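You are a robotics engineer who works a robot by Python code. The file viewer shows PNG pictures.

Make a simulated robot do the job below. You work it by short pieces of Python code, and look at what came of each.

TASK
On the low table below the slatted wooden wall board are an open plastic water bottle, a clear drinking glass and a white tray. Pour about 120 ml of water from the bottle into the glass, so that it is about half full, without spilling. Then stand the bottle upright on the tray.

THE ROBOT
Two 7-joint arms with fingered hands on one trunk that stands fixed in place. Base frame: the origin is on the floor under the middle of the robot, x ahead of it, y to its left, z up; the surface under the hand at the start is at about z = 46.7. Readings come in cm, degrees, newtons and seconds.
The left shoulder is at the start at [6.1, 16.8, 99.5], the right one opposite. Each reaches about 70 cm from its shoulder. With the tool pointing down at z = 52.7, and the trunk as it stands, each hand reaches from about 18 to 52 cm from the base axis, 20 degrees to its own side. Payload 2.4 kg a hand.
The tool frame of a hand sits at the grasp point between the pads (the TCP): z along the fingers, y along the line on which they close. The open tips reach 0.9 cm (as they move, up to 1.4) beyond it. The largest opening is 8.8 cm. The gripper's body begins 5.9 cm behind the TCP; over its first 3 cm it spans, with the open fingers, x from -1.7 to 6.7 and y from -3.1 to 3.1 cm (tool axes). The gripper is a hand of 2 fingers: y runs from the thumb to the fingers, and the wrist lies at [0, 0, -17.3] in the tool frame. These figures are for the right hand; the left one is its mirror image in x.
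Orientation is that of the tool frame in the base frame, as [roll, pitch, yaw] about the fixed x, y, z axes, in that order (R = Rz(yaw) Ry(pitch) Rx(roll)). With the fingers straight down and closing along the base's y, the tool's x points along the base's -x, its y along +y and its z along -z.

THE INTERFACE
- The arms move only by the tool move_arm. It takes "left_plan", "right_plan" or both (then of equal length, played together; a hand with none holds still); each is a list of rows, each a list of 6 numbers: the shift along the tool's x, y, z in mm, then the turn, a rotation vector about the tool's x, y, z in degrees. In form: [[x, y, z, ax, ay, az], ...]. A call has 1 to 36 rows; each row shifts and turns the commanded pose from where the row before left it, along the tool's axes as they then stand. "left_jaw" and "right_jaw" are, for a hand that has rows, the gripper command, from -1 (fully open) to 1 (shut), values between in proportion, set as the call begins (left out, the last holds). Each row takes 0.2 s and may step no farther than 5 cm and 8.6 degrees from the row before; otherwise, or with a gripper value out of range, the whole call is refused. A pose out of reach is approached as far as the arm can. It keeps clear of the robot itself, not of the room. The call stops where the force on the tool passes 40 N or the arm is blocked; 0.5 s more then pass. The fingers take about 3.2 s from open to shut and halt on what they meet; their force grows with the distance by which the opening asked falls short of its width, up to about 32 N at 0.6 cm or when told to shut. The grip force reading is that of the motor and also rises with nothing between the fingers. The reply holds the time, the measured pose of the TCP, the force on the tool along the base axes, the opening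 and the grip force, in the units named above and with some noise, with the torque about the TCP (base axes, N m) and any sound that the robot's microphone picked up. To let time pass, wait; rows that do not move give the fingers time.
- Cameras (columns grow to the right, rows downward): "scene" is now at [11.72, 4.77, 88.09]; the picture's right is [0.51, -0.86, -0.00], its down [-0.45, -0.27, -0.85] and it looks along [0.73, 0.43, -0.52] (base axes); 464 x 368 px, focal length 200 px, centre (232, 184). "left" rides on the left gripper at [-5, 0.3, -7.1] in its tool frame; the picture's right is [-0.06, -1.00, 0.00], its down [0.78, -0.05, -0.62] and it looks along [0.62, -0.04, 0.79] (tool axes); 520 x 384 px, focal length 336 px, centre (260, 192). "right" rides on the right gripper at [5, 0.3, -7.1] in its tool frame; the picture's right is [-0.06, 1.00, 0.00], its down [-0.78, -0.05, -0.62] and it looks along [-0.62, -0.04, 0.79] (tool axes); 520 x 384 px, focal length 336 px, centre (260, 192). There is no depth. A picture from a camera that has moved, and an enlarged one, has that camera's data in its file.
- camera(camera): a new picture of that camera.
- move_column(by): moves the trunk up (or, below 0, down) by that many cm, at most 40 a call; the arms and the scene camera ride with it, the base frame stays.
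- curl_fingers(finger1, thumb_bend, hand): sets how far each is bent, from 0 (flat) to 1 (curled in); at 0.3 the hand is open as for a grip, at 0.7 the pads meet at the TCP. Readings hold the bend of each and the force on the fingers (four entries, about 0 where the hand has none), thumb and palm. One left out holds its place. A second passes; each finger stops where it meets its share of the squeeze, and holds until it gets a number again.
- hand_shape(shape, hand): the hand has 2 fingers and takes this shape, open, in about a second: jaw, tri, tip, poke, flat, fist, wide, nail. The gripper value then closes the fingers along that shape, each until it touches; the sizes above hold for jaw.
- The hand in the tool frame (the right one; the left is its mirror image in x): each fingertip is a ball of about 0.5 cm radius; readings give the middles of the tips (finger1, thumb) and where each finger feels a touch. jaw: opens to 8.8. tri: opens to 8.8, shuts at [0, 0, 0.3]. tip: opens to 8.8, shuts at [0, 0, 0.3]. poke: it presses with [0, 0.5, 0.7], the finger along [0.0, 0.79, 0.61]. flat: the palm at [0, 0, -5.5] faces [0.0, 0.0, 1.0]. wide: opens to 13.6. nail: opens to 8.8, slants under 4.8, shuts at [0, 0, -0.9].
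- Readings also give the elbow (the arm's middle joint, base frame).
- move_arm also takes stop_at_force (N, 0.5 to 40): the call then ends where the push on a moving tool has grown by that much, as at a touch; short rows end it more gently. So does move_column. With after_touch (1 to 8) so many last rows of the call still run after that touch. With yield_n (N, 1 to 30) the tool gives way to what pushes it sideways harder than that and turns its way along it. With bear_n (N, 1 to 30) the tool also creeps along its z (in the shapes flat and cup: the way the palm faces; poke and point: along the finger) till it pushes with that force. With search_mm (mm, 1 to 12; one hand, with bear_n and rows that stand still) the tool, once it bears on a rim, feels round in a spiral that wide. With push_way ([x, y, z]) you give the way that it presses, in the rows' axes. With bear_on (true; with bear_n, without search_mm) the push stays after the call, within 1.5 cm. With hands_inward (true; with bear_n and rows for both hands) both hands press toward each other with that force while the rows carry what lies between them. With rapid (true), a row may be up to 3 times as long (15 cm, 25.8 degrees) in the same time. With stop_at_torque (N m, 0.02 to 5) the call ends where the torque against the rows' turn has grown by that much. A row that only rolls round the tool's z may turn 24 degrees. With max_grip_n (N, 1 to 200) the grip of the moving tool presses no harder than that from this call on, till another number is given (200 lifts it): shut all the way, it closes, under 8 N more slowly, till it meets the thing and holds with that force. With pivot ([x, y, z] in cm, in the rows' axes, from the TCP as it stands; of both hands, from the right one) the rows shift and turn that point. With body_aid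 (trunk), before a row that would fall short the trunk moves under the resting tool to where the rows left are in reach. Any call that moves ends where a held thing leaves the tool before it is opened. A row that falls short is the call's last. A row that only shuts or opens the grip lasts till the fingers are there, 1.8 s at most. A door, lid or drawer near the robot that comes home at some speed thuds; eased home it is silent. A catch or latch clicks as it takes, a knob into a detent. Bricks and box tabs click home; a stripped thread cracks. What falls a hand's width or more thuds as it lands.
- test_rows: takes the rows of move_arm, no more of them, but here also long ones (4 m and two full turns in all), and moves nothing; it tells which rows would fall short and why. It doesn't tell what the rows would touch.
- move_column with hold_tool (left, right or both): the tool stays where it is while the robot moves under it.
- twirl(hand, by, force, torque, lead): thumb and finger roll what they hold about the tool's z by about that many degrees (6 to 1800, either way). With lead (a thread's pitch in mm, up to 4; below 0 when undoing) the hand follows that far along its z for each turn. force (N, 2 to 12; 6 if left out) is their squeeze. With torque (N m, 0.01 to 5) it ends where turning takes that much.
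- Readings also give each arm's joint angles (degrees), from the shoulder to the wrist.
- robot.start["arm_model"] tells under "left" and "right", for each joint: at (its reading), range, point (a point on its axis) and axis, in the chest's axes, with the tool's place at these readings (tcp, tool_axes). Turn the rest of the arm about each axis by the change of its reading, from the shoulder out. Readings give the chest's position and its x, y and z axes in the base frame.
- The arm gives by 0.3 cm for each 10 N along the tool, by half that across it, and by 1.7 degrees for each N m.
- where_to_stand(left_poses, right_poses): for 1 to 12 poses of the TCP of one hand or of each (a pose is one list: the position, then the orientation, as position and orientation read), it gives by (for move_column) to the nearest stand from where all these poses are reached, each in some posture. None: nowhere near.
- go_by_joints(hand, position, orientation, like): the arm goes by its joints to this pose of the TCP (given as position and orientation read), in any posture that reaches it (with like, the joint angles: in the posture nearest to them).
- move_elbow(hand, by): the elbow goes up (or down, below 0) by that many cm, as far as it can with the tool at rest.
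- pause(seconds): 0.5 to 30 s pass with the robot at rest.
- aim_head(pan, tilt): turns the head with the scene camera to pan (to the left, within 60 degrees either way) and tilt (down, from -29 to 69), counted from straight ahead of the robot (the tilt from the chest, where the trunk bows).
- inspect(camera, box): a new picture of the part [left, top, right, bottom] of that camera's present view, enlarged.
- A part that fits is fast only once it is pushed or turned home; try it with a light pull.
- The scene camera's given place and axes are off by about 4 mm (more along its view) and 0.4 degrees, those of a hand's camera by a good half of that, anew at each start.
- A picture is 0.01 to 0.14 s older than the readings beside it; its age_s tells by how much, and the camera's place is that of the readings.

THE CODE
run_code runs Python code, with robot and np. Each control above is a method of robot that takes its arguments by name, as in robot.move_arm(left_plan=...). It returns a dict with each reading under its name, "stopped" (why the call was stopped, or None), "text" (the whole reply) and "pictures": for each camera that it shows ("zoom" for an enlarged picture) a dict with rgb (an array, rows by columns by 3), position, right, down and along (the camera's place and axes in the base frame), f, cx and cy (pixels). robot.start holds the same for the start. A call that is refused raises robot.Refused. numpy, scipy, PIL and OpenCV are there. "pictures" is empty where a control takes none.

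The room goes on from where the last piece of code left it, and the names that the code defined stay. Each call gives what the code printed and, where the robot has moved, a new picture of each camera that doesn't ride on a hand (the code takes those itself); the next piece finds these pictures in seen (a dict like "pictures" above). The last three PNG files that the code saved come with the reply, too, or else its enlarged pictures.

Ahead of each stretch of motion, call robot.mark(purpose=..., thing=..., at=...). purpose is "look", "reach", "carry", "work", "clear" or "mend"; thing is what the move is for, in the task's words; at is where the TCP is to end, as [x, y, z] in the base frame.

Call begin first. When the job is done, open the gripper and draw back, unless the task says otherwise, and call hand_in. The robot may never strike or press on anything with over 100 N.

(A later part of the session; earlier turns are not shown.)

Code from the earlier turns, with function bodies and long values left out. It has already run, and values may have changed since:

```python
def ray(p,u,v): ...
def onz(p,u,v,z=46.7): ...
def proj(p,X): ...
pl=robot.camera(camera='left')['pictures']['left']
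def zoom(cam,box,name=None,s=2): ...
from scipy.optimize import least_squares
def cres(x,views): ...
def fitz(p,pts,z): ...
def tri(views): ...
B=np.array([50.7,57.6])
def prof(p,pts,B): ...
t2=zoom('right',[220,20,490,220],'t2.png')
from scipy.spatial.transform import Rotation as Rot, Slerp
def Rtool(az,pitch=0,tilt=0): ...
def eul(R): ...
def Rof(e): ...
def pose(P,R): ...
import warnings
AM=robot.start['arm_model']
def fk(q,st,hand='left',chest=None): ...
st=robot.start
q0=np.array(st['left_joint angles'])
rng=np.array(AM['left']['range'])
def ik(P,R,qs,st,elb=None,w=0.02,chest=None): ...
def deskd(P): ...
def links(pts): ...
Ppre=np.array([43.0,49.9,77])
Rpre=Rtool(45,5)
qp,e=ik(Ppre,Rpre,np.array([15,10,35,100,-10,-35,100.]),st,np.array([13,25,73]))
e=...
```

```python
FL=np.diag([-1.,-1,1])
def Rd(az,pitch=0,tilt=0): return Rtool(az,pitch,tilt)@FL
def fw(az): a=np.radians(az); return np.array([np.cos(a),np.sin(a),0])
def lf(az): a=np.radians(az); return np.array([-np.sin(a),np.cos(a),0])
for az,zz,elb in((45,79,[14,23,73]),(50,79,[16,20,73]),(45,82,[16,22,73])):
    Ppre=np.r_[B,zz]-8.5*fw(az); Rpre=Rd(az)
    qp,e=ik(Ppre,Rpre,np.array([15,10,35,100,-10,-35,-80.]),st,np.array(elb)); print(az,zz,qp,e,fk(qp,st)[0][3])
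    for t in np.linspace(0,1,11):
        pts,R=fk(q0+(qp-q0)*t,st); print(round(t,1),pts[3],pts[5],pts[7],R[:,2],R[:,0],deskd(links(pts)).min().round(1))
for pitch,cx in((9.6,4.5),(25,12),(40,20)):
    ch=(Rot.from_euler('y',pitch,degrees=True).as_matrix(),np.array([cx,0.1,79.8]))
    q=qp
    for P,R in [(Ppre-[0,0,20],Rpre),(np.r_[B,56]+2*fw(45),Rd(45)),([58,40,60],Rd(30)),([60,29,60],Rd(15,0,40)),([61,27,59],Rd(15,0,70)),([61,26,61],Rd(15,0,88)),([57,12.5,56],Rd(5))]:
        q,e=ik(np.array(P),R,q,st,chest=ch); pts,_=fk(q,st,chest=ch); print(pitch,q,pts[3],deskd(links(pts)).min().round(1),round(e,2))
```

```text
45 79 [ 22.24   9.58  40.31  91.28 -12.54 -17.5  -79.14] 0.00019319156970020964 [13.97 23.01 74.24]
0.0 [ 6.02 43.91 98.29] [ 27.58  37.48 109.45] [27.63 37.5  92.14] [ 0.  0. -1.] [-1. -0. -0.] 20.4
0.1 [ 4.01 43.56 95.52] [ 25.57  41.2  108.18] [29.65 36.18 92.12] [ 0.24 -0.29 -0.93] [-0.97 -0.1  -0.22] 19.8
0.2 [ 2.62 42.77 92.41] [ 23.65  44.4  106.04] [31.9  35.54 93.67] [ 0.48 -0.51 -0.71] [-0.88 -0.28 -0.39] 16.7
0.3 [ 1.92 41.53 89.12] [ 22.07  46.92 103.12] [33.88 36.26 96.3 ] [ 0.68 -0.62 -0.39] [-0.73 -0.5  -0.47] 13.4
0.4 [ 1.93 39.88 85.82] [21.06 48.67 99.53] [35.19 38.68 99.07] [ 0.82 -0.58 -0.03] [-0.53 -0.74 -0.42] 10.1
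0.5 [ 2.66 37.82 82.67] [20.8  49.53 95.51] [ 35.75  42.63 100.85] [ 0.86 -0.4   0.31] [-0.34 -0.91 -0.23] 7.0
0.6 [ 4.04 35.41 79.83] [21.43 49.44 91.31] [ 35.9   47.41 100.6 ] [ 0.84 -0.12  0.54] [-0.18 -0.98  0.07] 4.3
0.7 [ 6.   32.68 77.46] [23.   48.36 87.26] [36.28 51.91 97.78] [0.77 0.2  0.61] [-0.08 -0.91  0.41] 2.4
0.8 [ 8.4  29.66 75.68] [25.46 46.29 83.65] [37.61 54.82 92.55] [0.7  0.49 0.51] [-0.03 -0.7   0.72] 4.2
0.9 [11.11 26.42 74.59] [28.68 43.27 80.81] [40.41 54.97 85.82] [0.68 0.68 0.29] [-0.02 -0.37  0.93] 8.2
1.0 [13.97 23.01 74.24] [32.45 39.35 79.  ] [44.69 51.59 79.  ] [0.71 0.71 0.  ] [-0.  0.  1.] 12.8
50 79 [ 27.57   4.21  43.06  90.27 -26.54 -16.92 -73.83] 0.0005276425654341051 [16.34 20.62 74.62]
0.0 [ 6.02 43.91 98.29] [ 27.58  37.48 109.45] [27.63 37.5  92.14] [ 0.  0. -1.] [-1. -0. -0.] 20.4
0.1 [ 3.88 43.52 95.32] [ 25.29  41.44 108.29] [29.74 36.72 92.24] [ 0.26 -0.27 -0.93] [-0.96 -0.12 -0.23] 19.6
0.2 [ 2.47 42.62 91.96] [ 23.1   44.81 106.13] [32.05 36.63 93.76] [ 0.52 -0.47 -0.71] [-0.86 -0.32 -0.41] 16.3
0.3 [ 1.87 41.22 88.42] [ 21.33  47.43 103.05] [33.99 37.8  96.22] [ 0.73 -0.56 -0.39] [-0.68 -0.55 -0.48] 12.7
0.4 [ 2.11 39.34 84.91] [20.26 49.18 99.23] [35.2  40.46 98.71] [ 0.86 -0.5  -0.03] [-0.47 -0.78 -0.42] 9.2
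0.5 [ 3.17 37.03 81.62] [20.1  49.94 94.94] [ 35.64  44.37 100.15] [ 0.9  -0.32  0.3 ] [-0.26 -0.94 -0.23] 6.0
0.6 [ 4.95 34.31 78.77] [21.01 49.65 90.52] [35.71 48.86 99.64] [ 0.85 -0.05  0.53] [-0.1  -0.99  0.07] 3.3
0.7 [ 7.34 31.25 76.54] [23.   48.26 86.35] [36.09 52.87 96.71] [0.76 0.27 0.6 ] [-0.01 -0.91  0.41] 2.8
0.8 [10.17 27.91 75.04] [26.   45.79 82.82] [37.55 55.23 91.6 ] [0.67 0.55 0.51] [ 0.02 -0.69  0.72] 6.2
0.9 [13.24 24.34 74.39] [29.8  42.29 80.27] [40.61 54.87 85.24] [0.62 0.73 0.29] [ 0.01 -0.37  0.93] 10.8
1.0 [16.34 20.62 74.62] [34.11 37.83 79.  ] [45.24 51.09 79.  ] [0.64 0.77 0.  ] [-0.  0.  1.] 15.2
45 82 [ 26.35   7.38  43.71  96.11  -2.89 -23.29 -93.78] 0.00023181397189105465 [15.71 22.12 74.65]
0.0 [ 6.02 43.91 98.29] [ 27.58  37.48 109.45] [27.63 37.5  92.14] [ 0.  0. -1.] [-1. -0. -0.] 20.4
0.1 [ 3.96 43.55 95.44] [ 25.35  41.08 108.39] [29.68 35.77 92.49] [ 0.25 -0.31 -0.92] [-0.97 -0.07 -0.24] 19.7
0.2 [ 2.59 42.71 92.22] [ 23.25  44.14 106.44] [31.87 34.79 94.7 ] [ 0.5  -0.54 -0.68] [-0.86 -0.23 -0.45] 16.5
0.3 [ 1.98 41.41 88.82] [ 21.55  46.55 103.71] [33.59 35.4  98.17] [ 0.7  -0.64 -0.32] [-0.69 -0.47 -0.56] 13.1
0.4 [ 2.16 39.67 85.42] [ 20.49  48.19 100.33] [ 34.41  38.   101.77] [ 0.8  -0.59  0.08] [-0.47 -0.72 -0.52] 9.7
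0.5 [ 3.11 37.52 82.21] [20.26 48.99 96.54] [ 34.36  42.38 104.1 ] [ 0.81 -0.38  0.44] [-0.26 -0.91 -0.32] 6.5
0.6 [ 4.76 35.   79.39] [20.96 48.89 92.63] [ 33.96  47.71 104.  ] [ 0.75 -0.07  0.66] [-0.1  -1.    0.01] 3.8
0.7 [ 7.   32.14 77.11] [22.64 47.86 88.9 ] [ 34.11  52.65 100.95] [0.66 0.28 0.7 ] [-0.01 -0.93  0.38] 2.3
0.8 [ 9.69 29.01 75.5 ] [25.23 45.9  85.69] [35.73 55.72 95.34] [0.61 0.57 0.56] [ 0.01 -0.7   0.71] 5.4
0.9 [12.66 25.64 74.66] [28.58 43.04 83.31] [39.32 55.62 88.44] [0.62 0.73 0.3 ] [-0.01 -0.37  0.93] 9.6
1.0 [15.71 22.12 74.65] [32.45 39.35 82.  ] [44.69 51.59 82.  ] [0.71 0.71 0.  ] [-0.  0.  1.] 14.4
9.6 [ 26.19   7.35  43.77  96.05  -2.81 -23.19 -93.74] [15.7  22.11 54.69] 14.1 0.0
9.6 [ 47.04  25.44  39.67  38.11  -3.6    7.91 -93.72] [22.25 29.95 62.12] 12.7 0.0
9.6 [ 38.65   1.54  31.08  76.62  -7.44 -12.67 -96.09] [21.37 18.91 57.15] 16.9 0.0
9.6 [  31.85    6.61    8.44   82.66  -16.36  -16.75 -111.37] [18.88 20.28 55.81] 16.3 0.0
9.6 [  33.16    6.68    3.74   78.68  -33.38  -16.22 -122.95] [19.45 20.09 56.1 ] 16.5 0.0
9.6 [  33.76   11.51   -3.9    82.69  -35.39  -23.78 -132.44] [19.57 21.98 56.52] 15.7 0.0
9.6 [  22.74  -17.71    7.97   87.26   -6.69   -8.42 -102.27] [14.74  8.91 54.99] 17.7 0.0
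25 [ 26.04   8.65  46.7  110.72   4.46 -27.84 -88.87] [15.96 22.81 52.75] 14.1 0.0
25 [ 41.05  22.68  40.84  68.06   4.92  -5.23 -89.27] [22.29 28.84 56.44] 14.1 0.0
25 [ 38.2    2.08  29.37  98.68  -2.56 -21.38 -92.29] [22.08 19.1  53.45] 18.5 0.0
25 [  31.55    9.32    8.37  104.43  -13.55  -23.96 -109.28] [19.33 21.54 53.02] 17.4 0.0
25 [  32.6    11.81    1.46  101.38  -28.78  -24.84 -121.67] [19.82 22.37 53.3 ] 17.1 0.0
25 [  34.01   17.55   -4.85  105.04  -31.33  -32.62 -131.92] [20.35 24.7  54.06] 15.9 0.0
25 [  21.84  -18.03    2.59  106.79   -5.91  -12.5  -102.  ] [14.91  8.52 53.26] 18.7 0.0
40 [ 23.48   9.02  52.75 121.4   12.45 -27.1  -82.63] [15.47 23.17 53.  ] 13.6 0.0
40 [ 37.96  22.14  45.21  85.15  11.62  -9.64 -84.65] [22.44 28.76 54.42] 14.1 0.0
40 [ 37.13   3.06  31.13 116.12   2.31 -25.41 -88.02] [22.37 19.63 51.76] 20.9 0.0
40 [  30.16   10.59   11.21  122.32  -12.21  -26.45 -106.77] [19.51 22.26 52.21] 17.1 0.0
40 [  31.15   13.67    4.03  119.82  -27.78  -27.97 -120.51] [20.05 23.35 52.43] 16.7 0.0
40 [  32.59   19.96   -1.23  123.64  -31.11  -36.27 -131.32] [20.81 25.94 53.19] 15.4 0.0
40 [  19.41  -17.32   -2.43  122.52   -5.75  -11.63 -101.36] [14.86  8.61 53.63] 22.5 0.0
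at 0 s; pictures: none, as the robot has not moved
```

```python
res=[]
for az in (40,50,60):
  for d in (9,13):
    for zz in (79,84,88):
      for pit in (0,15,30):
        for elb in ([18,18,74],[22,16,77]):
          for qs in ([25,5,40,90,-10,-20,-80.],[25,5,40,90,-120,20,30.]):
            P=np.r_[B,zz]-d*fw(az); R=Rd(az,pit)
            q,e=ik(P,R,np.array(qs),st,np.array(elb))
            if e>0.05: continue
            path=[fk(q0+(q-q0)*t,st)[0] for t in np.linspace(0,1,15)]
            c=min(deskd(links(p_)).min() for p_ in path); Lp=np.linalg.norm(np.diff([p_[7] for p_ in path],axis=0),axis=1).sum()
            res.append((round(c,1),round(Lp),az,d,zz,pit,q.round(),path[-1][3].round()))
res.sort(key=lambda r:-r[0])
for r_ in res[:25]: print(r_)
def rows_between(poses):
    rows=[]
    for (Pa,Ra),(Pb,Rb) in zip(poses[:-1],poses[1:]):
        rows.append([float(x) for x in np.r_[Ra.T@(Pb-Pa)*10,Rot.from_matrix(Ra.T@Rb).as_rotvec(degrees=True)]])
    return rows
P0=np.array(st['left_position']);R0=Rof(st['left_orientation'])
for az,pit in((45,0),(35,0),(35,20)):
    print(robot.test_rows(left_plan=rows_between([(P0,R0),(np.r_[B,80]-9*fw(az),Rd(az,pit))])))
```

```text
(np.float64(14.3), 25, 50, 9, 84, 30, array([  19.,   69.,   -5.,  101., -164.,   71.,  158.]), array([10., 42., 90.]))
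(np.float64(14.3), 25, 50, 9, 84, 30, array([  19.,   69.,   -6.,  101., -164.,   71.,  158.]), array([10., 42., 90.]))
(np.float64(12.5), 24, 50, 9, 88, 30, array([  23.,   63.,    4.,  102., -164.,   78.,  145.]), array([12., 41., 88.]))
(np.float64(12.5), 24, 50, 9, 88, 30, array([  23.,   63.,    3.,  102., -164.,   78.,  145.]), array([12., 41., 88.]))
(np.float64(6.6), 25, 40, 9, 88, 30, array([  23.,   43.,   26.,  103., -164.,   76.,  111.]), array([13., 36., 82.]))
(np.float64(6.6), 25, 40, 9, 88, 30, array([  23.,   43.,   26.,  103., -164.,   76.,  111.]), array([13., 36., 82.]))
(np.float64(6.3), 86, 60, 9, 88, 15, array([ 110.,  -13.,  118.,  101., -164.,   25.,  -31.]), array([ 33.,  13., 103.]))
(np.float64(6.3), 86, 60, 9, 88, 15, array([ 110.,  -13.,  118.,  101., -164.,   25.,  -31.]), array([ 33.,  13., 103.]))
(np.float64(5.9), 26, 40, 9, 84, 30, array([  15.,   45.,   24.,  102., -164.,   67.,  119.]), array([10., 37., 82.]))
(np.float64(5.9), 26, 40, 9, 84, 30, array([  15.,   45.,   24.,  102., -164.,   67.,  119.]), array([10., 37., 82.]))
(np.float64(5.6), 80, 60, 9, 84, 15, array([  98.,  -14.,  111.,   98., -164.,   24.,  -19.]), array([33., 13., 98.]))
(np.float64(5.6), 80, 60, 9, 84, 15, array([  98.,  -14.,  112.,   98., -164.,   24.,  -19.]), array([33., 13., 98.]))
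(np.float64(5.5), 81, 60, 13, 88, 15, array([ 111.,  -21.,  118.,  111., -164.,   28.,  -27.]), array([ 32.,  10., 103.]))
(np.float64(5.5), 81, 60, 13, 88, 15, array([ 111.,  -21.,  118.,  111., -164.,   28.,  -27.]), array([ 32.,  10., 103.]))
(np.float64(5.3), 22, 40, 13, 84, 30, array([   5.,   45.,   28.,  113., -164.,   71.,  123.]), array([ 7., 37., 81.]))
(np.float64(5.3), 22, 40, 13, 84, 30, array([   5.,   45.,   28.,  113., -164.,   71.,  123.]), array([ 7., 37., 81.]))
(np.float64(4.9), 21, 40, 13, 88, 30, array([  16.,   41.,   31.,  115., -164.,   81.,  113.]), array([11., 36., 80.]))
(np.float64(4.9), 21, 40, 13, 88, 30, array([  16.,   41.,   31.,  115., -164.,   81.,  113.]), array([11., 36., 80.]))
(np.float64(4.8), 85, 40, 9, 88, 30, array([  53.,    9.,   52.,  103.,   -9.,  -79., -116.]), array([25., 23., 82.]))
(np.float64(4.7), 80, 40, 9, 88, 30, array([  46.,   15.,   46.,  103.,   -4.,  -80., -106.]), array([23., 26., 80.]))
(np.float64(4.7), 111, 60, 13, 88, 30, array([ 134.,   -6.,  136.,  108., -164.,   19.,  -56.]), array([ 30.,  16., 113.]))
(np.float64(4.7), 111, 60, 13, 88, 30, array([ 134.,   -6.,  136.,  108., -164.,   19.,  -56.]), array([ 30.,  16., 113.]))
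(np.float64(4.6), 67, 60, 9, 88, 30, array([ 49.,  12.,  33.,  98., -31., -77., -79.]), array([24., 24., 81.]))
(np.float64(4.5), 76, 50, 9, 88, 30, array([  52.,    7.,   46.,  102.,  -22.,  -74., -102.]), array([26., 22., 81.]))
(np.float64(4.5), 75, 60, 13, 84, 15, array([  97.,  -23.,  111.,  108., -164.,   26.,  -15.]), array([32.,  9., 97.]))
{'stopped': None, 'text': 'left hand would fall short: row 1 (row 1: joint 2, 5 at its end (1 is at the shoulder); short by 1.3 cm and 9.0 degrees; another posture of the arm reaches the last pose; with body_aid the robot looks for a place from which the rows are in reach)\nleft fingertips at the last pose, as now bent (base frame): [[48.0, 47.9, 80.1], [41.0, 54.9, 80.1]]', 'left hand would fall short': 'row 1 (row 1: joint 2, 5 at its end (1 is at the shoulder); short by 1.3 cm and 9.0 degrees; another posture of the arm reaches the last pose; with body_aid the robot looks for a place from which the rows are in reach)', 'left fingertips at the last pose, as now bent (base frame)': [[48.0, 47.9, 80.1], [41.0, 54.9, 80.1]], 'pictures': {}}
{'stopped': None, 'text': 'left hand would fall short: row 1 (row 1: joint 2, 5 at its end (1 is at the shoulder); short by 4.3 cm and 28.0 degrees; another posture of the arm reaches the last pose; with body_aid the robot looks for a place from which the rows are in reach)\nleft fingertips at the last pose, as now bent (base frame): [[46.3, 48.5, 80.1], [40.7, 56.6, 80.1]]', 'left hand would fall short': 'row 1 (row 1: joint 2, 5 at its end (1 is at the shoulder); short by 4.3 cm and 28.0 degrees; another posture of the arm reaches the last pose; with body_aid the robot looks for a place from which the rows are in reach)', 'left fingertips at the last pose, as now bent (base frame)': [[46.3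, 48.5, 80.1], [40.7, 56.6, 80.1]], 'pictures': {}}
{'stopped': None, 'text': 'left hand would fall short: row 1 (row 1: joint 1, 5 at its end (1 is at the shoulder); short by 4.6 cm and 28.0 degrees; another posture of the arm reaches the last pose; with body_aid the robot looks for a place from which the rows are in reach)\nleft fingertips at the last pose, as now bent (base frame): [[46.3, 48.5, 80.0], [40.7, 56.6, 80.0]]', 'left hand would fall short': 'row 1 (row 1: joint 1, 5 at its end (1 is at the shoulder); short by 4.6 cm and 28.0 degrees; another posture of the arm reaches the last pose; with body_aid the robot looks for a place from which the rows are in reach)', 'left fingertips at the last pose, as now bent (base frame)': [[46.3, 48.5, 80.0], [40.7, 56.6, 80.0]], 'pictures': {}}
at 0 s; pictures: scene
```

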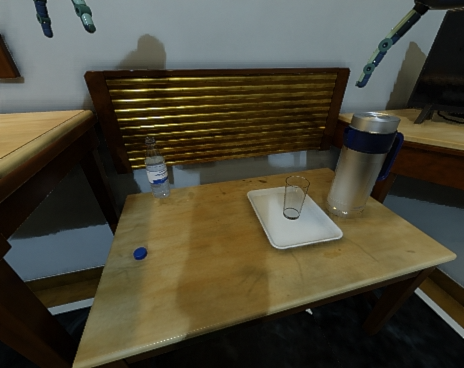

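```python
from scipy.optimize import minimize
Ppre=np.r_[B,78.5]-8.5*fw(47); Rpre=Rd(47)
qp,e=ik(Ppre,Rpre,np.array([25,10,40,90,-15,-20,-80.]),st,np.array([15,22.5,73])); print(qp,e,fk(qp,st)[0][3])
def pathq(qv,n=8): return [q0+(qv-q0)*t for t in np.linspace(0,1,n)]+[qv+(qp-qv)*t for t in np.linspace(0,1,n)[1:]]
def cost(qv,pr=False):
    F=[fk(q,st) for q in pathq(qv)]
    c=np.array([deskd(links(f[0])).min() for f in F])
    Lp=np.linalg.norm(np.diff([f[0][7] for f in F],axis=0),axis=1).sum()
    A=sum(Rot.from_matrix(a[1].T@b[1]).magnitude() for a,b in zip(F[:-1],F[1:]))*57.3
    if pr:
        print(Lp,A)
        for f,cc in zip(F,c): print(f[0][3],f[0][5],f[0][7],f[1][:,2],f[1][:,0],cc.round(1))
    return Lp+0.1*A+2*np.sum(np.maximum(10.5-c,0)**2)+0.01*(np.linalg.norm(qv-q0)+np.linalg.norm(qv-qp))
best=None
for s0 in ([20,60,60,90,-60,40,-70],[30,50,70,90,-100,30,-50]):
    s=minimize(cost,np.array(s0,float),method='L-BFGS-B',bounds=rng,options=dict(maxiter=40,eps=1e-3))
    print(s.fun,s.x)
    if best is None or s.fun<best.fun: best=s
qv=best.x; cost(qv,True)
```

```text
[ 23.69   7.82  40.69  90.11 -20.61 -16.63 -73.65] 4.486861715245274e-05 [14.64 22.22 74.28]
68.95831258186709 [ 43.    47.12  19.37  41.44 -43.88  70.78 -75.38]
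68.9572180739506 [ 42.95  47.16  19.41  41.49 -43.82  71.07 -75.56]
43.89169520130888 222.88806217456298
[ 6.02 43.91 98.29] [ 27.58  37.48 109.45] [27.63 37.5  92.14] [ 0.  0. -1.] [-1. -0. -0.] 20.4
[ 5.11 43.7  96.03] [ 26.66  43.86 108.93] [29.45 39.18 92.49] [ 0.16 -0.27 -0.95] [-0.98 -0.17 -0.12] 20.3
[ 5.1  43.24 93.45] [ 25.49  49.62 106.66] [31.62 41.09 92.89] [ 0.35 -0.49 -0.79] [-0.92 -0.35 -0.19] 17.8
[ 6.08 42.53 90.86] [ 24.85  54.18 102.81] [34.15 43.19 93.18] [ 0.54 -0.63 -0.56] [-0.83 -0.52 -0.21] 15.2
[ 8.01 41.57 88.56] [25.36 57.14 97.92] [37.1  45.33 93.18] [ 0.68 -0.68 -0.27] [-0.73 -0.67 -0.15] 12.9
[10.8  40.35 86.85] [27.33 58.3  92.78] [40.59 47.17 92.82] [ 0.77 -0.64  0.  ] [-0.64 -0.77 -0.03] 11.2
[14.22 38.9  85.99] [30.73 57.69 88.24] [44.73 48.32 92.23] [ 0.81 -0.54  0.23] [-0.58 -0.81  0.13] 10.4
[18.02 37.21 86.15] [35.16 55.54 85.  ] [49.47 48.45 91.7 ] [ 0.83 -0.41  0.39] [-0.53 -0.79  0.3 ] 10.4
[18.26 35.48 84.  ] [36.58 52.65 83.66] [51.26 48.49 91.84] [ 0.85 -0.24  0.47] [-0.45 -0.8   0.4 ] 10.7
[18.23 33.58 81.94] [37.35 49.86 82.46] [52.11 48.98 91.46] [ 0.85 -0.05  0.52] [-0.36 -0.77  0.52] 10.3
[17.94 31.54 80.01] [37.52 47.22 81.41] [52.1  49.81 90.37] [0.84 0.15 0.52] [-0.28 -0.7   0.66] 10.3
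[17.42 29.36 78.24] [37.12 44.78 80.49] [51.29 50.74 88.45] [0.82 0.34 0.46] [-0.2  -0.58  0.79] 10.9
[16.68 27.07 76.68] [36.22 42.56 79.7 ] [49.77 51.49 85.73] [0.78 0.52 0.35] [-0.12 -0.42  0.9 ] 11.7
[15.74 24.68 75.35] [34.86 40.55 79.04] [47.61 51.78 82.33] [0.74 0.65 0.19] [-0.06 -0.22  0.97] 12.7
[14.64 22.22 74.28] [33.09 38.72 78.5 ] [44.9  51.38 78.5 ] [0.68 0.73 0.  ] [-0.  0.  1.] 13.8
at 0 s; pictures: none, as the robot has not moved
```

```python
def cost2(x,pr=False):
    qv,qe=x[:7],x[7:]
    Q=[q0+(qv-q0)*t for t in np.linspace(0,1,7)]+[qv+(qe-qv)*t for t in np.linspace(0,1,7)[1:]]
    F=[fk(q,st) for q in Q]
    c=np.array([deskd(links(f[0])).min() for f in F])
    Lp=np.linalg.norm(np.diff([f[0][7] for f in F],axis=0),axis=1).sum()
    A=sum(Rot.from_matrix(a[1].T@b[1]).magnitude() for a,b in zip(F[:-1],F[1:]))*57.3
    pe,Re=F[-1]
    dP=pe[7]-(np.r_[B,80]-9*fw(47)); dA=Rot.from_matrix(Re.T@Rd(47)).magnitude()*57.3
    cl=deskd(links(pe)-[0,0,20]).min()
    if pr:
        print(Lp,A,dP,dA,cl)
        for f,cc in zip(F,c): print(f[0][3],f[0][5],f[0][7],f[1][:,2],f[1][:,0],cc.round(1))
    return Lp+0.1*A+2*np.sum(np.maximum(9.2-c,0)**2)+0.01*(np.linalg.norm(qv-q0)+np.linalg.norm(qv-qe))+dP[0]**2+dP[1]**2+0.3*dP[2]**2+0.02*dA**2+2*max(12.5-cl,0)**2+0.1*max(qe[5]+12,0)**2
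s=minimize(cost2,np.r_[qv,qp],method='L-BFGS-B',bounds=np.r_[rng,rng],options=dict(maxiter=60,eps=1e-3))
print(s.x); cost2(s.x,True); qv2,qe2=s.x[:7],s.x[7:]
```

```text
[ 36.52  44.52  31.7   48.4  -49.8   76.18 -73.98  23.69   7.04  40.47
  91.75 -30.97 -11.91 -65.36]
38.10839710978632 219.1713562465348 [ 0.19 -0.12  0.85] 6.501739305400785 14.13062715492851
[ 6.02 43.91 98.29] [ 27.58  37.48 109.45] [27.63 37.5  92.14] [ 0.  0. -1.] [-1. -0. -0.] 20.4
[ 4.8  43.62 95.55] [ 25.99  44.62 109.  ] [29.4  39.66 92.77] [ 0.2  -0.29 -0.94] [-0.97 -0.2  -0.14] 19.8
[ 4.79 42.96 92.39] [ 24.19  50.91 106.22] [31.5  42.04 93.28] [ 0.42 -0.51 -0.75] [-0.89 -0.4  -0.22] 16.7
[ 6.09 41.93 89.26] [ 23.33  55.6  101.39] [34.01 44.52 93.46] [ 0.62 -0.64 -0.46] [-0.78 -0.59 -0.22] 13.6
[ 8.63 40.55 86.6 ] [24.28 58.14 95.35] [37.14 46.77 93.13] [ 0.74 -0.66 -0.13] [-0.67 -0.73 -0.12] 10.9
[12.21 38.81 84.84] [27.41 58.3  89.32] [41.18 48.27 92.37] [ 0.8  -0.58  0.18] [-0.59 -0.8   0.04] 9.1
[16.48 36.75 84.29] [32.45 56.13 84.52] [46.28 48.44 91.55] [ 0.8  -0.44  0.41] [-0.56 -0.79  0.24] 9.1
[16.73 34.69 82.06] [33.88 53.02 83.  ] [48.31 48.76 91.55] [ 0.83 -0.25  0.49] [-0.45 -0.82  0.36] 8.9
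[16.73 32.43 80.  ] [34.72 49.87 81.7 ] [49.29 49.44 91.04] [ 0.84 -0.02  0.54] [-0.35 -0.78  0.51] 9.0
[16.51 29.98 78.15] [35.02 46.76 80.64] [49.31 50.31 89.76] [0.83 0.2  0.53] [-0.26 -0.69  0.67] 9.8
[16.07 27.38 76.55] [34.83 43.76 79.83] [48.48 51.06 87.59] [0.79 0.42 0.45] [-0.18 -0.54  0.82] 11.0
[15.45 24.66 75.23] [34.17 40.91 79.26] [46.91 51.36 84.56] [0.74 0.6  0.31] [-0.11 -0.34  0.93] 12.5
[14.67 21.85 74.21] [33.11 38.23 78.93] [44.75 50.9  80.85] [0.67 0.73 0.11] [-0.06 -0.09  0.99] 14.1
at 0 s; pictures: none, as the robot has not moved
```

```python
def show(r,keys=('stopped','time_s','left_position','left_orientation','left_force','left_wrist_torque','left_opening','left_grip_force','left_joint angles','left_elbow','chest position')):
    print({k:r.get(k) for k in keys})
pe,Re=fk(qe2,st); pv,Rv=fk(qv2,st)
robot.mark(purpose='reach',thing='water bottle',at=[float(x) for x in pe[7]])
r=robot.go_by_joints(hand='left',position=pv[7].tolist(),orientation=eul(Rv).tolist(),like=qv2.tolist()); show(r)
if r['stopped'] is None and np.abs(np.array(r['left_joint angles'])-qv2).max()<10:
    r=robot.go_by_joints(hand='left',position=pe[7].tolist(),orientation=eul(Re).tolist(),like=qe2.tolist()); show(r)
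print(r['text'])
```

```text
Traceback (most recent call last):
  File "code14", line 6, in <module>
    r=robot.go_by_joints(hand='left',position=pv[7].tolist(),orientation=eul(Rv).tolist(),like=qv2.tolist()); show(r)
Refused: it found no way there; nothing moved
at 0 s; pictures: scene
```

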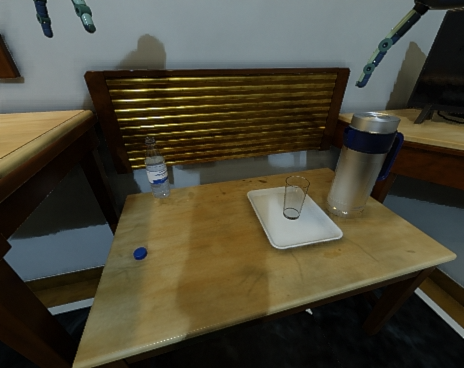

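```python
print(pv[7],eul(Rv),pe[7],eul(Re))
print(robot.test_rows(left_plan=rows_between([(P0,R0),(pv[7],Rof(eul(Rv)))]))['text'])
print(robot.test_rows(left_plan=rows_between([(P0,R0),(pv[7],Rof(eul(Rv))),(pe[7],Rof(eul(Re)))]))['text'])
Q=[q0+(qv2-q0)*t for t in np.linspace(0,1,19)]+[qv2+(qe2-qv2)*t for t in np.linspace(0,1,17)[1:]]
PS=[(fk(q,st)[0][7],Rof(eul(fk(q,st)[1]))) for q in Q]; PS[0]=(P0,R0)
rows=rows_between(PS); print(np.linalg.norm(np.array(rows)[:,3:],axis=1))
print(robot.test_rows(left_plan=rows)['text'])
print(robot.where_to_stand(left_poses=[pose(pv[7],Rv)])['text'])
```

```text
[46.28 48.44 91.55] [ -65.33  -13.63 -125.26] [44.75 50.9  80.85] [  -9.46  -83.52 -123.04]
every row is in reach
left fingertips at the last pose, as now bent (base frame): [[47.5, 46.1, 87.5], [45.4, 50.3, 96.2]]
left hand would fall short: row 2 (row 2: joint 1, 5 at its end (1 is at the shoulder); short by 0.3 cm and 2.0 degrees; another posture of the arm reaches the last pose; with body_aid the robot looks for a place from which the rows are in reach)
left fingertips at the last pose, as now bent (base frame): [[48.5, 47.7, 80.9], [41.2, 54.4, 81.1]]
[7.57 7.58 7.65 7.7  7.72 7.72 7.7  7.65 7.58 7.48 7.36 7.22 7.05 6.87
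 6.66 6.44 6.2  5.95 4.84 4.97 5.09 5.2  5.32 5.42 5.52 5.61 5.69 5.77
 5.84 5.9  5.95 6.   6.04 6.07]
every row is in reach
left fingertips at the last pose, as now bent (base frame): [[48.5, 47.7, 80.9], [41.2, 54.4, 81.1]]
by: -20.0
at 0 s; pictures: scene
```

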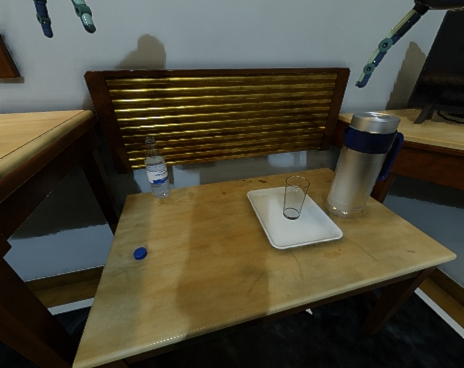

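```python
robot.mark(purpose='look',thing='water bottle',at=[float(x) for x in P0])
r=robot.aim_head(pan=55,tilt=22); show(r)
p1=robot.camera(camera='scene')['pictures']['scene']; print({k:v for k,v in p1.items() if k!='rgb'})
c=proj(p1,[*B,57.5]); print(c)
b2=zoom('scene',[int(c[0]-44),int(c[1]-35),int(c[0]+44),int(c[1]+35)],'b2.png')
```

```text
{'stopped': None, 'time_s': 1.3, 'left_position': [27.89, 37.73, 91.94], 'left_orientation': [-179.9, -0.1, 180.0], 'left_force': [0.5, -0.7, 0.4], 'left_wrist_torque': [0.03, 0.02, -0.03], 'left_opening': 8.79, 'left_grip_force': 0.1, 'left_joint angles': [-36.5, 82.5, 72.6, 118.1, -81.8, 115.6, -66.5], 'left_elbow': [6.06, 44.12, 98.53], 'chest position': [4.47, 0.13, 99.77]}
{'position': array([ 9.3 ,  7.83, 89.61]), 'right': array([ 0.82, -0.57, -0.  ]), 'down': array([-0.22, -0.31, -0.93]), 'along': array([ 0.53,  0.76, -0.38]), 'f': 200.2, 'cx': 232.0, 'cy': 184.0, 'age_s': 0.103}
[246.94 199.1 ]
at 1 s; pictures: scene, b2.png
```

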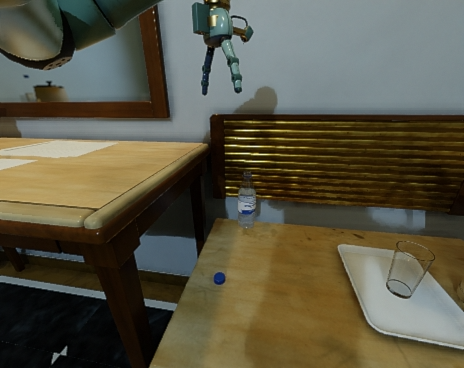

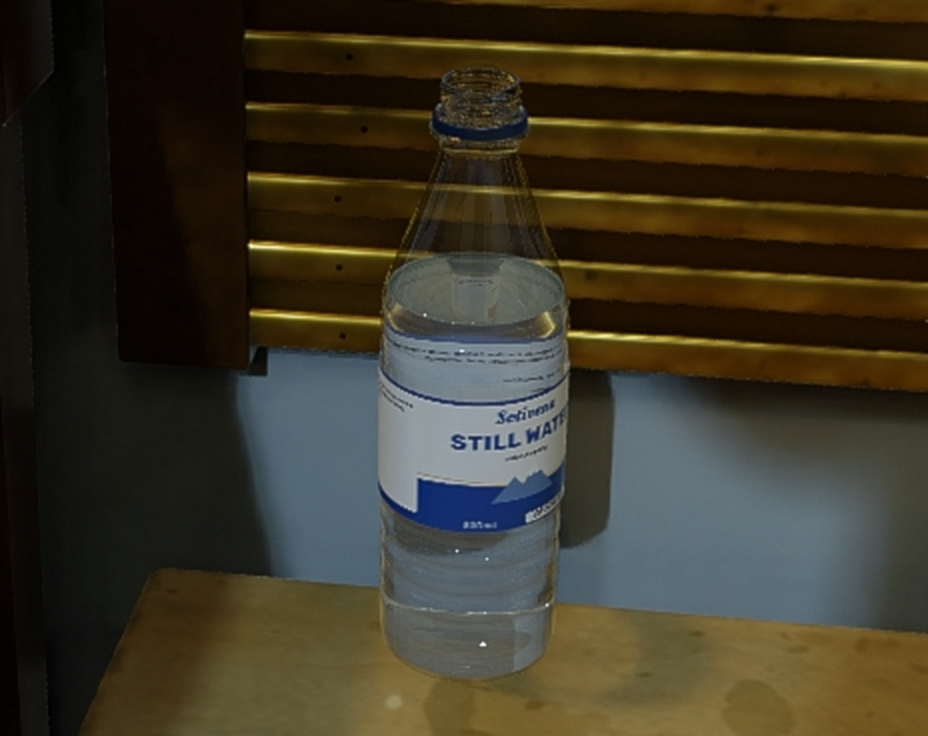

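```python
h1=zoom('scene',[160,0,290,103],'h1.png')
for X in ([27.9,37.7,91.95],[27.9,37.7,97.85],[33,37.9,99.08],[34.6,37.7,99.08],[23.9,37.7,103]): print(X,proj(h1,X)*2)
print('elbow',proj(p1,[6.06,44.12,98.53]))
o,d=ray(p1,45,69); print(np.linalg.norm(np.cross(np.array([6.06,44.12,98.53])-o,d)))
bb2=np.array([(386,645),(415,668),(465,679),(515,672),(545,652)])/2
print(fitz(b2,bb2,46.7),fitz(b2,bb2,47.0))
print(tri([(p1,(103,238)),(pl,(275,233))]))
```

```text
[27.9, 37.7, 91.95] [426.64 618.19]
[27.9, 37.7, 97.85] [419.5  300.41]
[33, 37.9, 99.08] [608.72 272.96]
[34.6, 37.7, 99.08] [669.26 282.68]
[23.9, 37.7, 103] [219.4  -81.52]
elbow [22.27 17.07]
5.049579926309065
(array([51.01, 58.  ,  3.08]), np.float64(0.0043954398754035675)) (array([50.71, 57.65,  3.06]), np.float64(0.004364709696829769))
(array([ 7.79, 34.65, 73.69]), [np.float64(0.14888851827958866), np.float64(0.14888851827960672)])
at 1 s; pictures: h1.png
```

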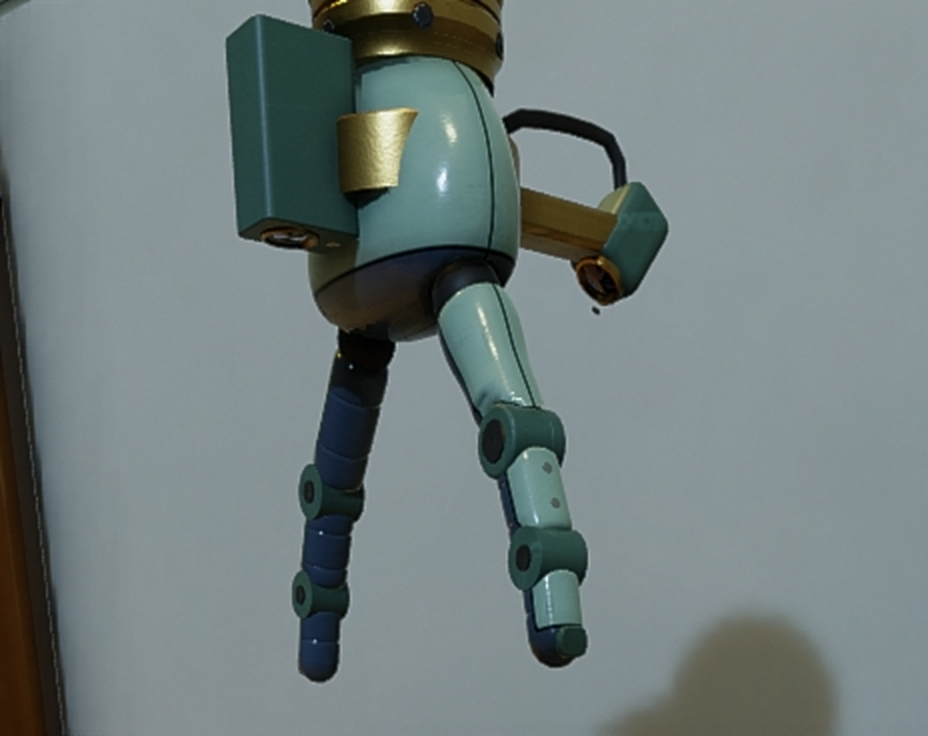

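```python
robot.mark(purpose='reach',thing='water bottle',at=[float(x) for x in pe[7]])
def gbj(q,st):
    p_,R_=fk(q,st)
    try:
        r=robot.go_by_joints(hand='left',position=[round(float(x),2) for x in p_[7]],orientation=[round(float(x),2) for x in eul(R_)],like=[round(float(x),1) for x in q]); show(r); return r
    except robot.Refused as e:
        print('refused',e); return None
r=gbj(qv,st)
print(qv)
```

```text
refused it found no way there; nothing moved
[ 42.95  47.16  19.41  41.49 -43.82  71.07 -75.56]
at 1 s; pictures: scene
```

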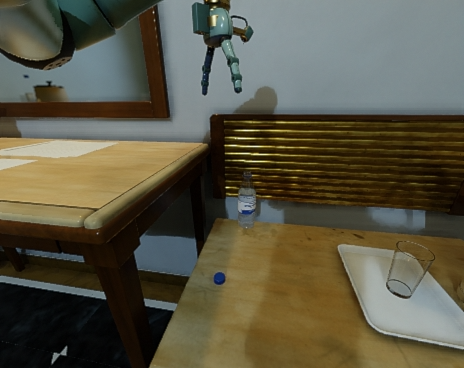

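```python
robot.mark(purpose='reach',thing='water bottle',at=[float(x) for x in pe[7]])
r=robot.move_arm(left_plan=rows[:10]); show(r); print(Q[10]); last=r
```

```text
{'stopped': None, 'time_s': 4.3, 'left_position': [34.97, 45.23, 93.37], 'left_orientation': [-110.9, 11.3, -138.9], 'left_force': [-0.4, 0.2, 0.1], 'left_wrist_torque': [0.01, 0.02, -0.01], 'left_opening': 8.79, 'left_grip_force': 0.0, 'left_joint angles': [-24.8, 69.3, 59.2, 81.4, -46.9, 81.1, -77.9], 'left_elbow': [3.12, 42.86, 92.76], 'chest position': [4.43, 0.08, 99.69]}
[  4.07  61.45  49.88  79.42 -64.02  93.65 -70.65]
at 4 s; pictures: scene
```

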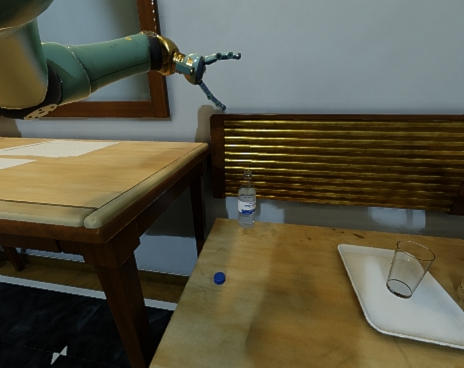

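```python
q0=np.array(last['left_joint angles']); st=last
s=minimize(cost2,np.r_[qv2,qe2],method='L-BFGS-B',bounds=np.r_[rng,rng],options=dict(maxiter=60,eps=1e-3))
print(s.x); cost2(s.x,True); qv3,qe3=s.x[:7],s.x[7:]
cmin=min(deskd(links(fk(a+(b-a)*t,st)[0])).min() for a,b in((q0,qv3),(qv3,qe3)) for t in np.linspace(0,1,20)); print(cmin)
if cmin>8.6:
    robot.mark(purpose='reach',thing='water bottle',at=[float(x) for x in fk(qe3,st)[0][7]])
    r=gbj(qv3,st)
    if r: last=r
    if r and r['stopped'] is None and np.abs(np.array(r['left_joint angles'])-qv3).max()<8:
        r=gbj(qe3,st)
        if r: last=r
```

```text
[ 35.9   47.73  27.83  46.07 -41.48  68.96 -80.14  26.62   4.63  43.65
  92.01 -20.41 -11.96 -80.11]
31.178701772172747 145.1519536446597 [ 0.22 -0.    1.01] 5.974344224429553 14.591918278581716
[ 3.08 42.83 92.53] [23.06 56.24 99.77] [34.62 44.87 93.69] [ 0.67 -0.66 -0.35] [-0.74 -0.64 -0.2 ] 16.8
[ 3.81 42.26 90.43] [22.   58.19 97.23] [35.26 47.6  93.84] [ 0.77 -0.61 -0.2 ] [-0.64 -0.75 -0.18] 14.7
[ 5.19 41.57 88.46] [21.89 59.42 94.23] [36.26 49.8  93.52] [ 0.83 -0.56 -0.04] [-0.56 -0.82 -0.12] 12.8
[ 7.19 40.75 86.79] [22.88 59.89 91.1 ] [37.82 51.34 92.92] [ 0.86 -0.49  0.11] [-0.49 -0.87 -0.04] 11.1
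[ 9.73 39.81 85.57] [24.97 59.59 88.23] [40.05 52.13 92.33] [ 0.87 -0.43  0.24] [-0.45 -0.89  0.05] 9.9
[12.68 38.75 84.96] [28.07 58.58 86.  ] [42.95 52.13 92.05] [ 0.86 -0.37  0.35] [-0.44 -0.89  0.14] 9.3
[15.9  37.58 85.05] [31.94 56.91 84.72] [46.42 51.32 92.38] [ 0.84 -0.32  0.44] [-0.45 -0.86  0.23] 9.1
[16.47 35.34 82.58] [33.8  53.51 83.12] [48.23 51.26 92.41] [ 0.83 -0.13  0.54] [-0.36 -0.86  0.35] 8.9
[16.79 32.83 80.34] [34.93 50.13 81.84] [49.   51.56 91.83] [0.81 0.08 0.58] [-0.28 -0.81  0.51] 9.0
[16.87 30.07 78.36] [35.39 46.86 80.85] [48.89 52.02 90.39] [0.78 0.3  0.55] [-0.21 -0.71  0.68] 10.0
[16.73 27.12 76.68] [35.23 43.75 80.12] [48.05 52.3  88.02] [0.74 0.49 0.46] [-0.15 -0.54  0.83] 11.7
[16.39 24.   75.35] [34.52 40.86 79.61] [46.64 52.07 84.81] [0.7  0.65 0.3 ] [-0.09 -0.33  0.94] 13.6
[15.86 20.78 74.39] [33.31 38.16 79.29] [44.78 51.02 81.01] [0.66 0.74 0.1 ] [-0.05 -0.09  0.99] 15.5
8.789079410767833
refused it found no way there; nothing moved
at 4 s; pictures: scene
```

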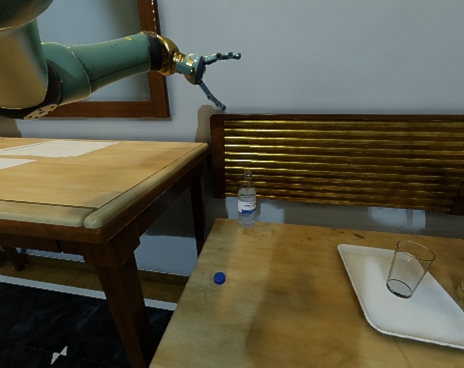

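```python
def wts(q):
    p_,R_=fk(q,st); return robot.where_to_stand(left_poses=[pose(p_[7],R_)])['text']
for t in np.linspace(0,1,6): print('a',t,(q0+(qv3-q0)*t).round(),wts(q0+(qv3-q0)*t))
for t in np.linspace(0,1,6): print('b',t,(qv3+(qe3-qv3)*t).round(),wts(qv3+(qe3-qv3)*t))
for q4 in (10,20,30,40,50,60): print(q4,wts(np.array([60,20,30,q4,-20,20,-70.])))
```

```text
a 0.0 [-25.  69.  59.  81. -47.  81. -78.] by: 0.0
a 0.2 [-13.  65.  53.  74. -46.  79. -78.] by: 0.0
a 0.4 [ -1.  61.  47.  67. -45.  76. -79.] by: -10.0
a 0.6000000000000001 [ 12.  56.  40.  60. -44.  74. -79.] by: -10.0
a 0.8 [ 24.  52.  34.  53. -43.  71. -80.] by: -20.0
a 1.0 [ 36.  48.  28.  46. -41.  69. -80.] by: -20.0
b 0.0 [ 36.  48.  28.  46. -41.  69. -80.] by: -20.0
b 0.2 [ 34.  39.  31.  55. -37.  53. -80.] by: -20.0
b 0.4 [ 32.  30.  34.  64. -33.  37. -80.] by: -20.0
b 0.6000000000000001 [ 30.  22.  37.  74. -29.  20. -80.] by: -10.0
b 0.8 [ 28.  13.  40.  83. -25.   4. -80.] by: -10.0
b 1.0 [ 27.   5.  44.  92. -20. -12. -80.] by: 0.0
10 by: -20.0
20 by: -20.0
30 by: -20.0
40 by: -20.0
50 by: -20.0
60 by: -10.0
at 4 s; pictures: scene
```

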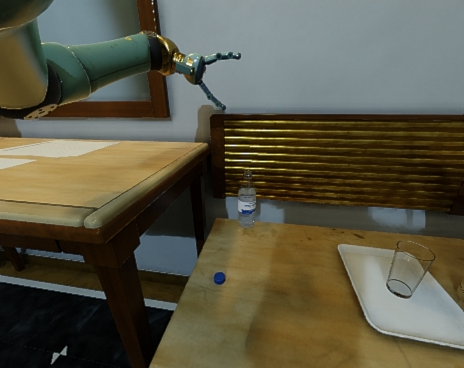

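```python
cands=[]
for q4min in (80,92):
    bd=np.r_[rng,rng].copy(); bd[3,0]=q4min; bd[10,0]=92
    x0=np.r_[qv3,qe3]; x0[3]=q4min+1; x0[10]=93
    s=minimize(cost2,x0,method='L-BFGS-B',bounds=bd,options=dict(maxiter=60,eps=1e-3))
    print(s.x); cost2(s.x,True); print(wts(s.x[:7]),wts(s.x[7:])); cands.append(s.x)
```

```text
[ 39.69  44.09  53.99  80.   -97.71 103.6  -54.52  22.09   7.21  38.38
  92.   -60.24 -11.81 -35.58]
31.70441988555134 143.96114713310885 [-0.41 -0.56  1.24] 10.271987380398182 13.827726404518941
[ 3.08 42.83 92.53] [23.06 56.24 99.77] [34.62 44.87 93.69] [ 0.67 -0.66 -0.35] [-0.74 -0.64 -0.2 ] 16.8
[ 3.69 42.21 90.33] [21.73 56.84 99.88] [34.09 46.23 94.03] [ 0.71 -0.61 -0.34] [-0.69 -0.69 -0.22] 14.6
[ 5.04 41.46 88.22] [20.97 57.2  99.58] [34.05 47.27 94.08] [ 0.76 -0.57 -0.32] [-0.65 -0.73 -0.23] 12.5
[ 7.11 40.56 86.42] [20.89 57.29 99.12] [34.56 47.95 94.06] [ 0.79 -0.54 -0.29] [-0.6  -0.77 -0.21] 10.7
[ 9.81 39.54 85.14] [21.49 57.13 98.74] [35.62 48.22 94.19] [ 0.82 -0.51 -0.26] [-0.57 -0.81 -0.18] 9.4
[12.99 38.38 84.55] [22.71 56.71 98.71] [37.16 48.06 94.69] [ 0.83 -0.5  -0.23] [-0.54 -0.83 -0.13] 8.9
[16.45 37.11 84.77] [24.41 56.03 99.25] [39.06 47.48 95.76] [ 0.85 -0.49 -0.2 ] [-0.52 -0.85 -0.08] 10.1
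[16.75 35.02 82.41] [27.13 53.84 95.42] [42.9  46.77 96.4 ] [ 0.91 -0.41  0.06] [-0.41 -0.91  0.02] 9.1
[16.73 32.71 80.2 ] [29.32 51.22 91.59] [45.32 46.88 96.58] [ 0.92 -0.25  0.29] [-0.31 -0.93  0.2 ] 8.9
[16.42 30.19 78.21] [31.   48.21 87.88] [46.49 47.86 95.59] [ 0.89 -0.02  0.45] [-0.24 -0.87  0.44] 9.6
[15.83 27.52 76.46] [32.17 44.88 84.36] [46.6  49.32 92.82] [0.83 0.26 0.49] [-0.18 -0.71  0.68] 10.8
[15.   24.7  75.02] [32.86 41.27 81.14] [45.81 50.51 87.97] [0.75 0.53 0.39] [-0.13 -0.46  0.88] 12.2
[13.98 21.79 73.91] [33.11 37.45 78.29] [44.15 50.46 81.24] [0.64 0.75 0.17] [-0.1  -0.14  0.99] 13.8
by: 0.0 by: 0.0
[  39.83   43.31   54.19   92.   -104.39  108.09  -44.34   21.34    7.54
   37.81   92.    -66.58  -11.66  -28.53]
32.60289300519652 150.1867739670462 [-0.55 -0.68  1.31] 11.201563484169588 13.545748994430381
[ 3.08 42.83 92.53] [23.06 56.24 99.77] [34.62 44.87 93.69] [ 0.67 -0.66 -0.35] [-0.74 -0.64 -0.2 ] 16.8
[ 3.66 42.19 90.28] [ 21.99  56.17 100.25] [34.01 45.43 93.93] [ 0.69 -0.62 -0.37] [-0.71 -0.67 -0.21] 14.6
[ 5.02 41.41 88.11] [ 21.37  55.9  100.5 ] [33.92 45.88 94.04] [ 0.72 -0.58 -0.37] [-0.67 -0.71 -0.21] 12.4
[ 7.12 40.47 86.27] [ 21.22  55.44 100.69] [34.35 46.2  94.23] [ 0.76 -0.53 -0.37] [-0.63 -0.75 -0.2 ] 10.6
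[ 9.86 39.4  84.95] [ 21.49  54.79 101.04] [35.21 46.34 94.7 ] [ 0.79 -0.49 -0.37] [-0.57 -0.8  -0.18] 9.2
[13.09 38.2  84.33] [ 22.1   53.95 101.7 ] [36.38 46.29 95.61] [ 0.82 -0.44 -0.35] [-0.51 -0.85 -0.14] 8.7
[16.61 36.87 84.56] [ 22.9   52.95 102.8 ] [37.69 46.01 97.07] [ 0.85 -0.4  -0.33] [-0.45 -0.89 -0.08] 10.0
[16.83 34.82 82.24] [25.94 51.53 98.63] [41.91 44.92 97.76] [ 0.92 -0.38 -0.05] [-0.38 -0.92  0.02] 9.1
[16.73 32.55 80.07] [28.43 49.6  94.32] [44.65 44.84 98.07] [ 0.94 -0.28  0.22] [-0.32 -0.93  0.2 ] 9.0
[16.33 30.1  78.1 ] [30.38 47.18 90.  ] [46.11 45.96 97.14] [ 0.91 -0.07  0.41] [-0.26 -0.87  0.43] 9.6
[15.66 27.49 76.38] [31.77 44.3  85.78] [46.46 47.9  94.21] [0.85 0.21 0.49] [-0.21 -0.71  0.67] 10.7
[14.75 24.75 74.95] [32.63 41.02 81.77] [45.79 49.75 88.87] [0.76 0.5  0.41] [-0.16 -0.47  0.87] 12.0
[13.65 21.92 73.84] [32.98 37.39 78.06] [44.01 50.34 81.31] [0.64 0.75 0.19] [-0.11 -0.16  0.98] 13.5
by: 0.0 by: 0.0
at 4 s; pictures: scene
```

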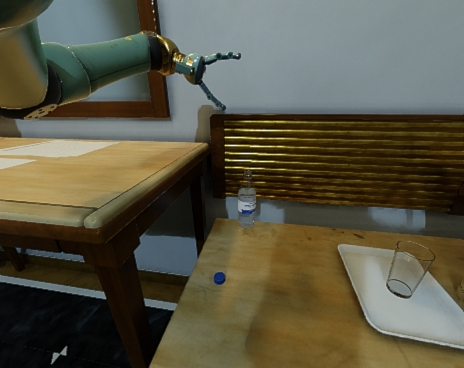

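```python
qv4=cands[0][:7]; qe4=np.array([25.5,5.5,42.5,93,-25,-17,-72.])
def clr(a,b): return min(deskd(links(fk(a+(b-a)*t,st)[0])).min() for t in np.linspace(0,1,25))
print(fk(qe4,st)[0][[3,5,7]],fk(qe4,st)[1],clr(q0,qv4),clr(qv4,qe4),wts(qe4))
robot.mark(purpose='reach',thing='water bottle',at=[float(x) for x in fk(qe4,st)[0][7]])
r=gbj(qv4,st)
if r:
    last=r; c=clr(np.array(r['left_joint angles']),qe4); print(c)
    if r['stopped'] is None and c>8:
        r=gbj(qe4,st)
        if r: last=r
```

```text
[[15.39 21.14 74.27]
 [33.1  38.15 79.56]
 [44.28 51.35 80.21]] [[-0.04  0.76  0.65]
 [-0.02 -0.65  0.76]
 [ 1.    0.02  0.04]] 8.908026038239012 9.135437049098607 by: 0.0
{'stopped': None, 'time_s': 5.9, 'left_position': [39.09, 47.29, 95.76], 'left_orientation': [-101.6, 4.7, -121.3], 'left_force': [-0.1, 0.4, 0.0], 'left_wrist_torque': [0.01, 0.0, -0.02], 'left_opening': 8.79, 'left_grip_force': 0.1, 'left_joint angles': [11.3, 57.9, 48.2, 81.6, -70.6, 80.0, -56.4], 'left_elbow': [8.17, 40.6, 87.09], 'chest position': [4.41, 0.14, 99.88]}
4.207703812529872
at 6 s; pictures: scene
```

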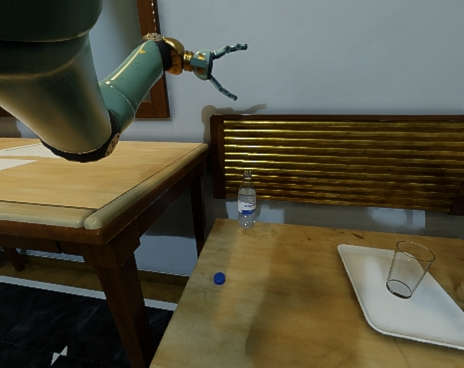

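```python
q0=np.array(last['left_joint angles']); st=last
def swivel_sol(P,R,phi,qs,st):
    S=fk(qs,st)[0][1]; W=P-17.3*R[:,2]; d=np.linalg.norm(W-S); u=(W-S)/d
    a=(27.2**2-25.1**2+d*d)/(2*d); h=np.sqrt(max(27.2**2-a*a,0))
    dn=np.array([0,0,-1.]);dn-=u*(dn@u);dn/=np.linalg.norm(dn); out=np.cross(u,dn)
    E=S+a*u+h*(np.cos(np.radians(phi))*dn+np.sin(np.radians(phi))*out)
    return ik(P,R,qs,st,E,w=0.3)
for P,az,pit in (([46,47,83],55,0),([47,45,83],55,0),([46,45,84],60,0),([47,43,84],60,0),([45,43,83],55,0)):
    out=[]
    for phi in (-20,0,20,40,60):
        q,e=swivel_sol(np.array(P,float),Rd(az,pit),phi,qe4,st); out.append((phi,round(float(clr(q0,q)),1),round(float(e),1)))
        if phi==0: qq=q
    print(P,az,out,qq.round(),wts(qq))
```

```text
[46, 47, 83] 55 [(-20, 4.7, 0.0), (0, 4.4, 0.0), (20, 4.2, 0.0), (40, 4.4, 0.0), (60, 6.9, 0.0)] [ 24.   8.  27.  99. -49. -37. -47.] by: 0.0
[47, 45, 83] 55 [(-20, 4.6, 0.0), (0, 4.4, 0.0), (20, 4.4, 0.0), (40, 4.9, 0.0), (60, 7.1, 0.0)] [ 25.   7.  23.  99. -53. -39. -44.] by: 0.0
[46, 45, 84] 60 [(-20, 4.7, 0.0), (0, 4.5, 0.0), (20, 4.6, 0.0), (40, 5.2, 0.0), (60, 7.5, 0.0)] [ 25.   7.  22. 101. -58. -45. -42.] by: 0.0
[47, 43, 84] 60 [(-20, 4.6, 0.0), (0, 4.6, 0.0), (20, 4.8, 0.0), (40, 5.6, 0.0), (60, 8.1, 0.0)] [ 26.   6.  18. 100. -61. -48. -39.] by: 0.0
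[45, 43, 83] 55 [(-20, 4.2, 0.0), (0, 3.9, 0.0), (20, 3.8, 0.0), (40, 4.0, 0.0), (60, 6.5, 0.0)] [ 20.   4.  22. 107. -53. -42. -45.] by: 0.0
at 6 s; pictures: scene
```

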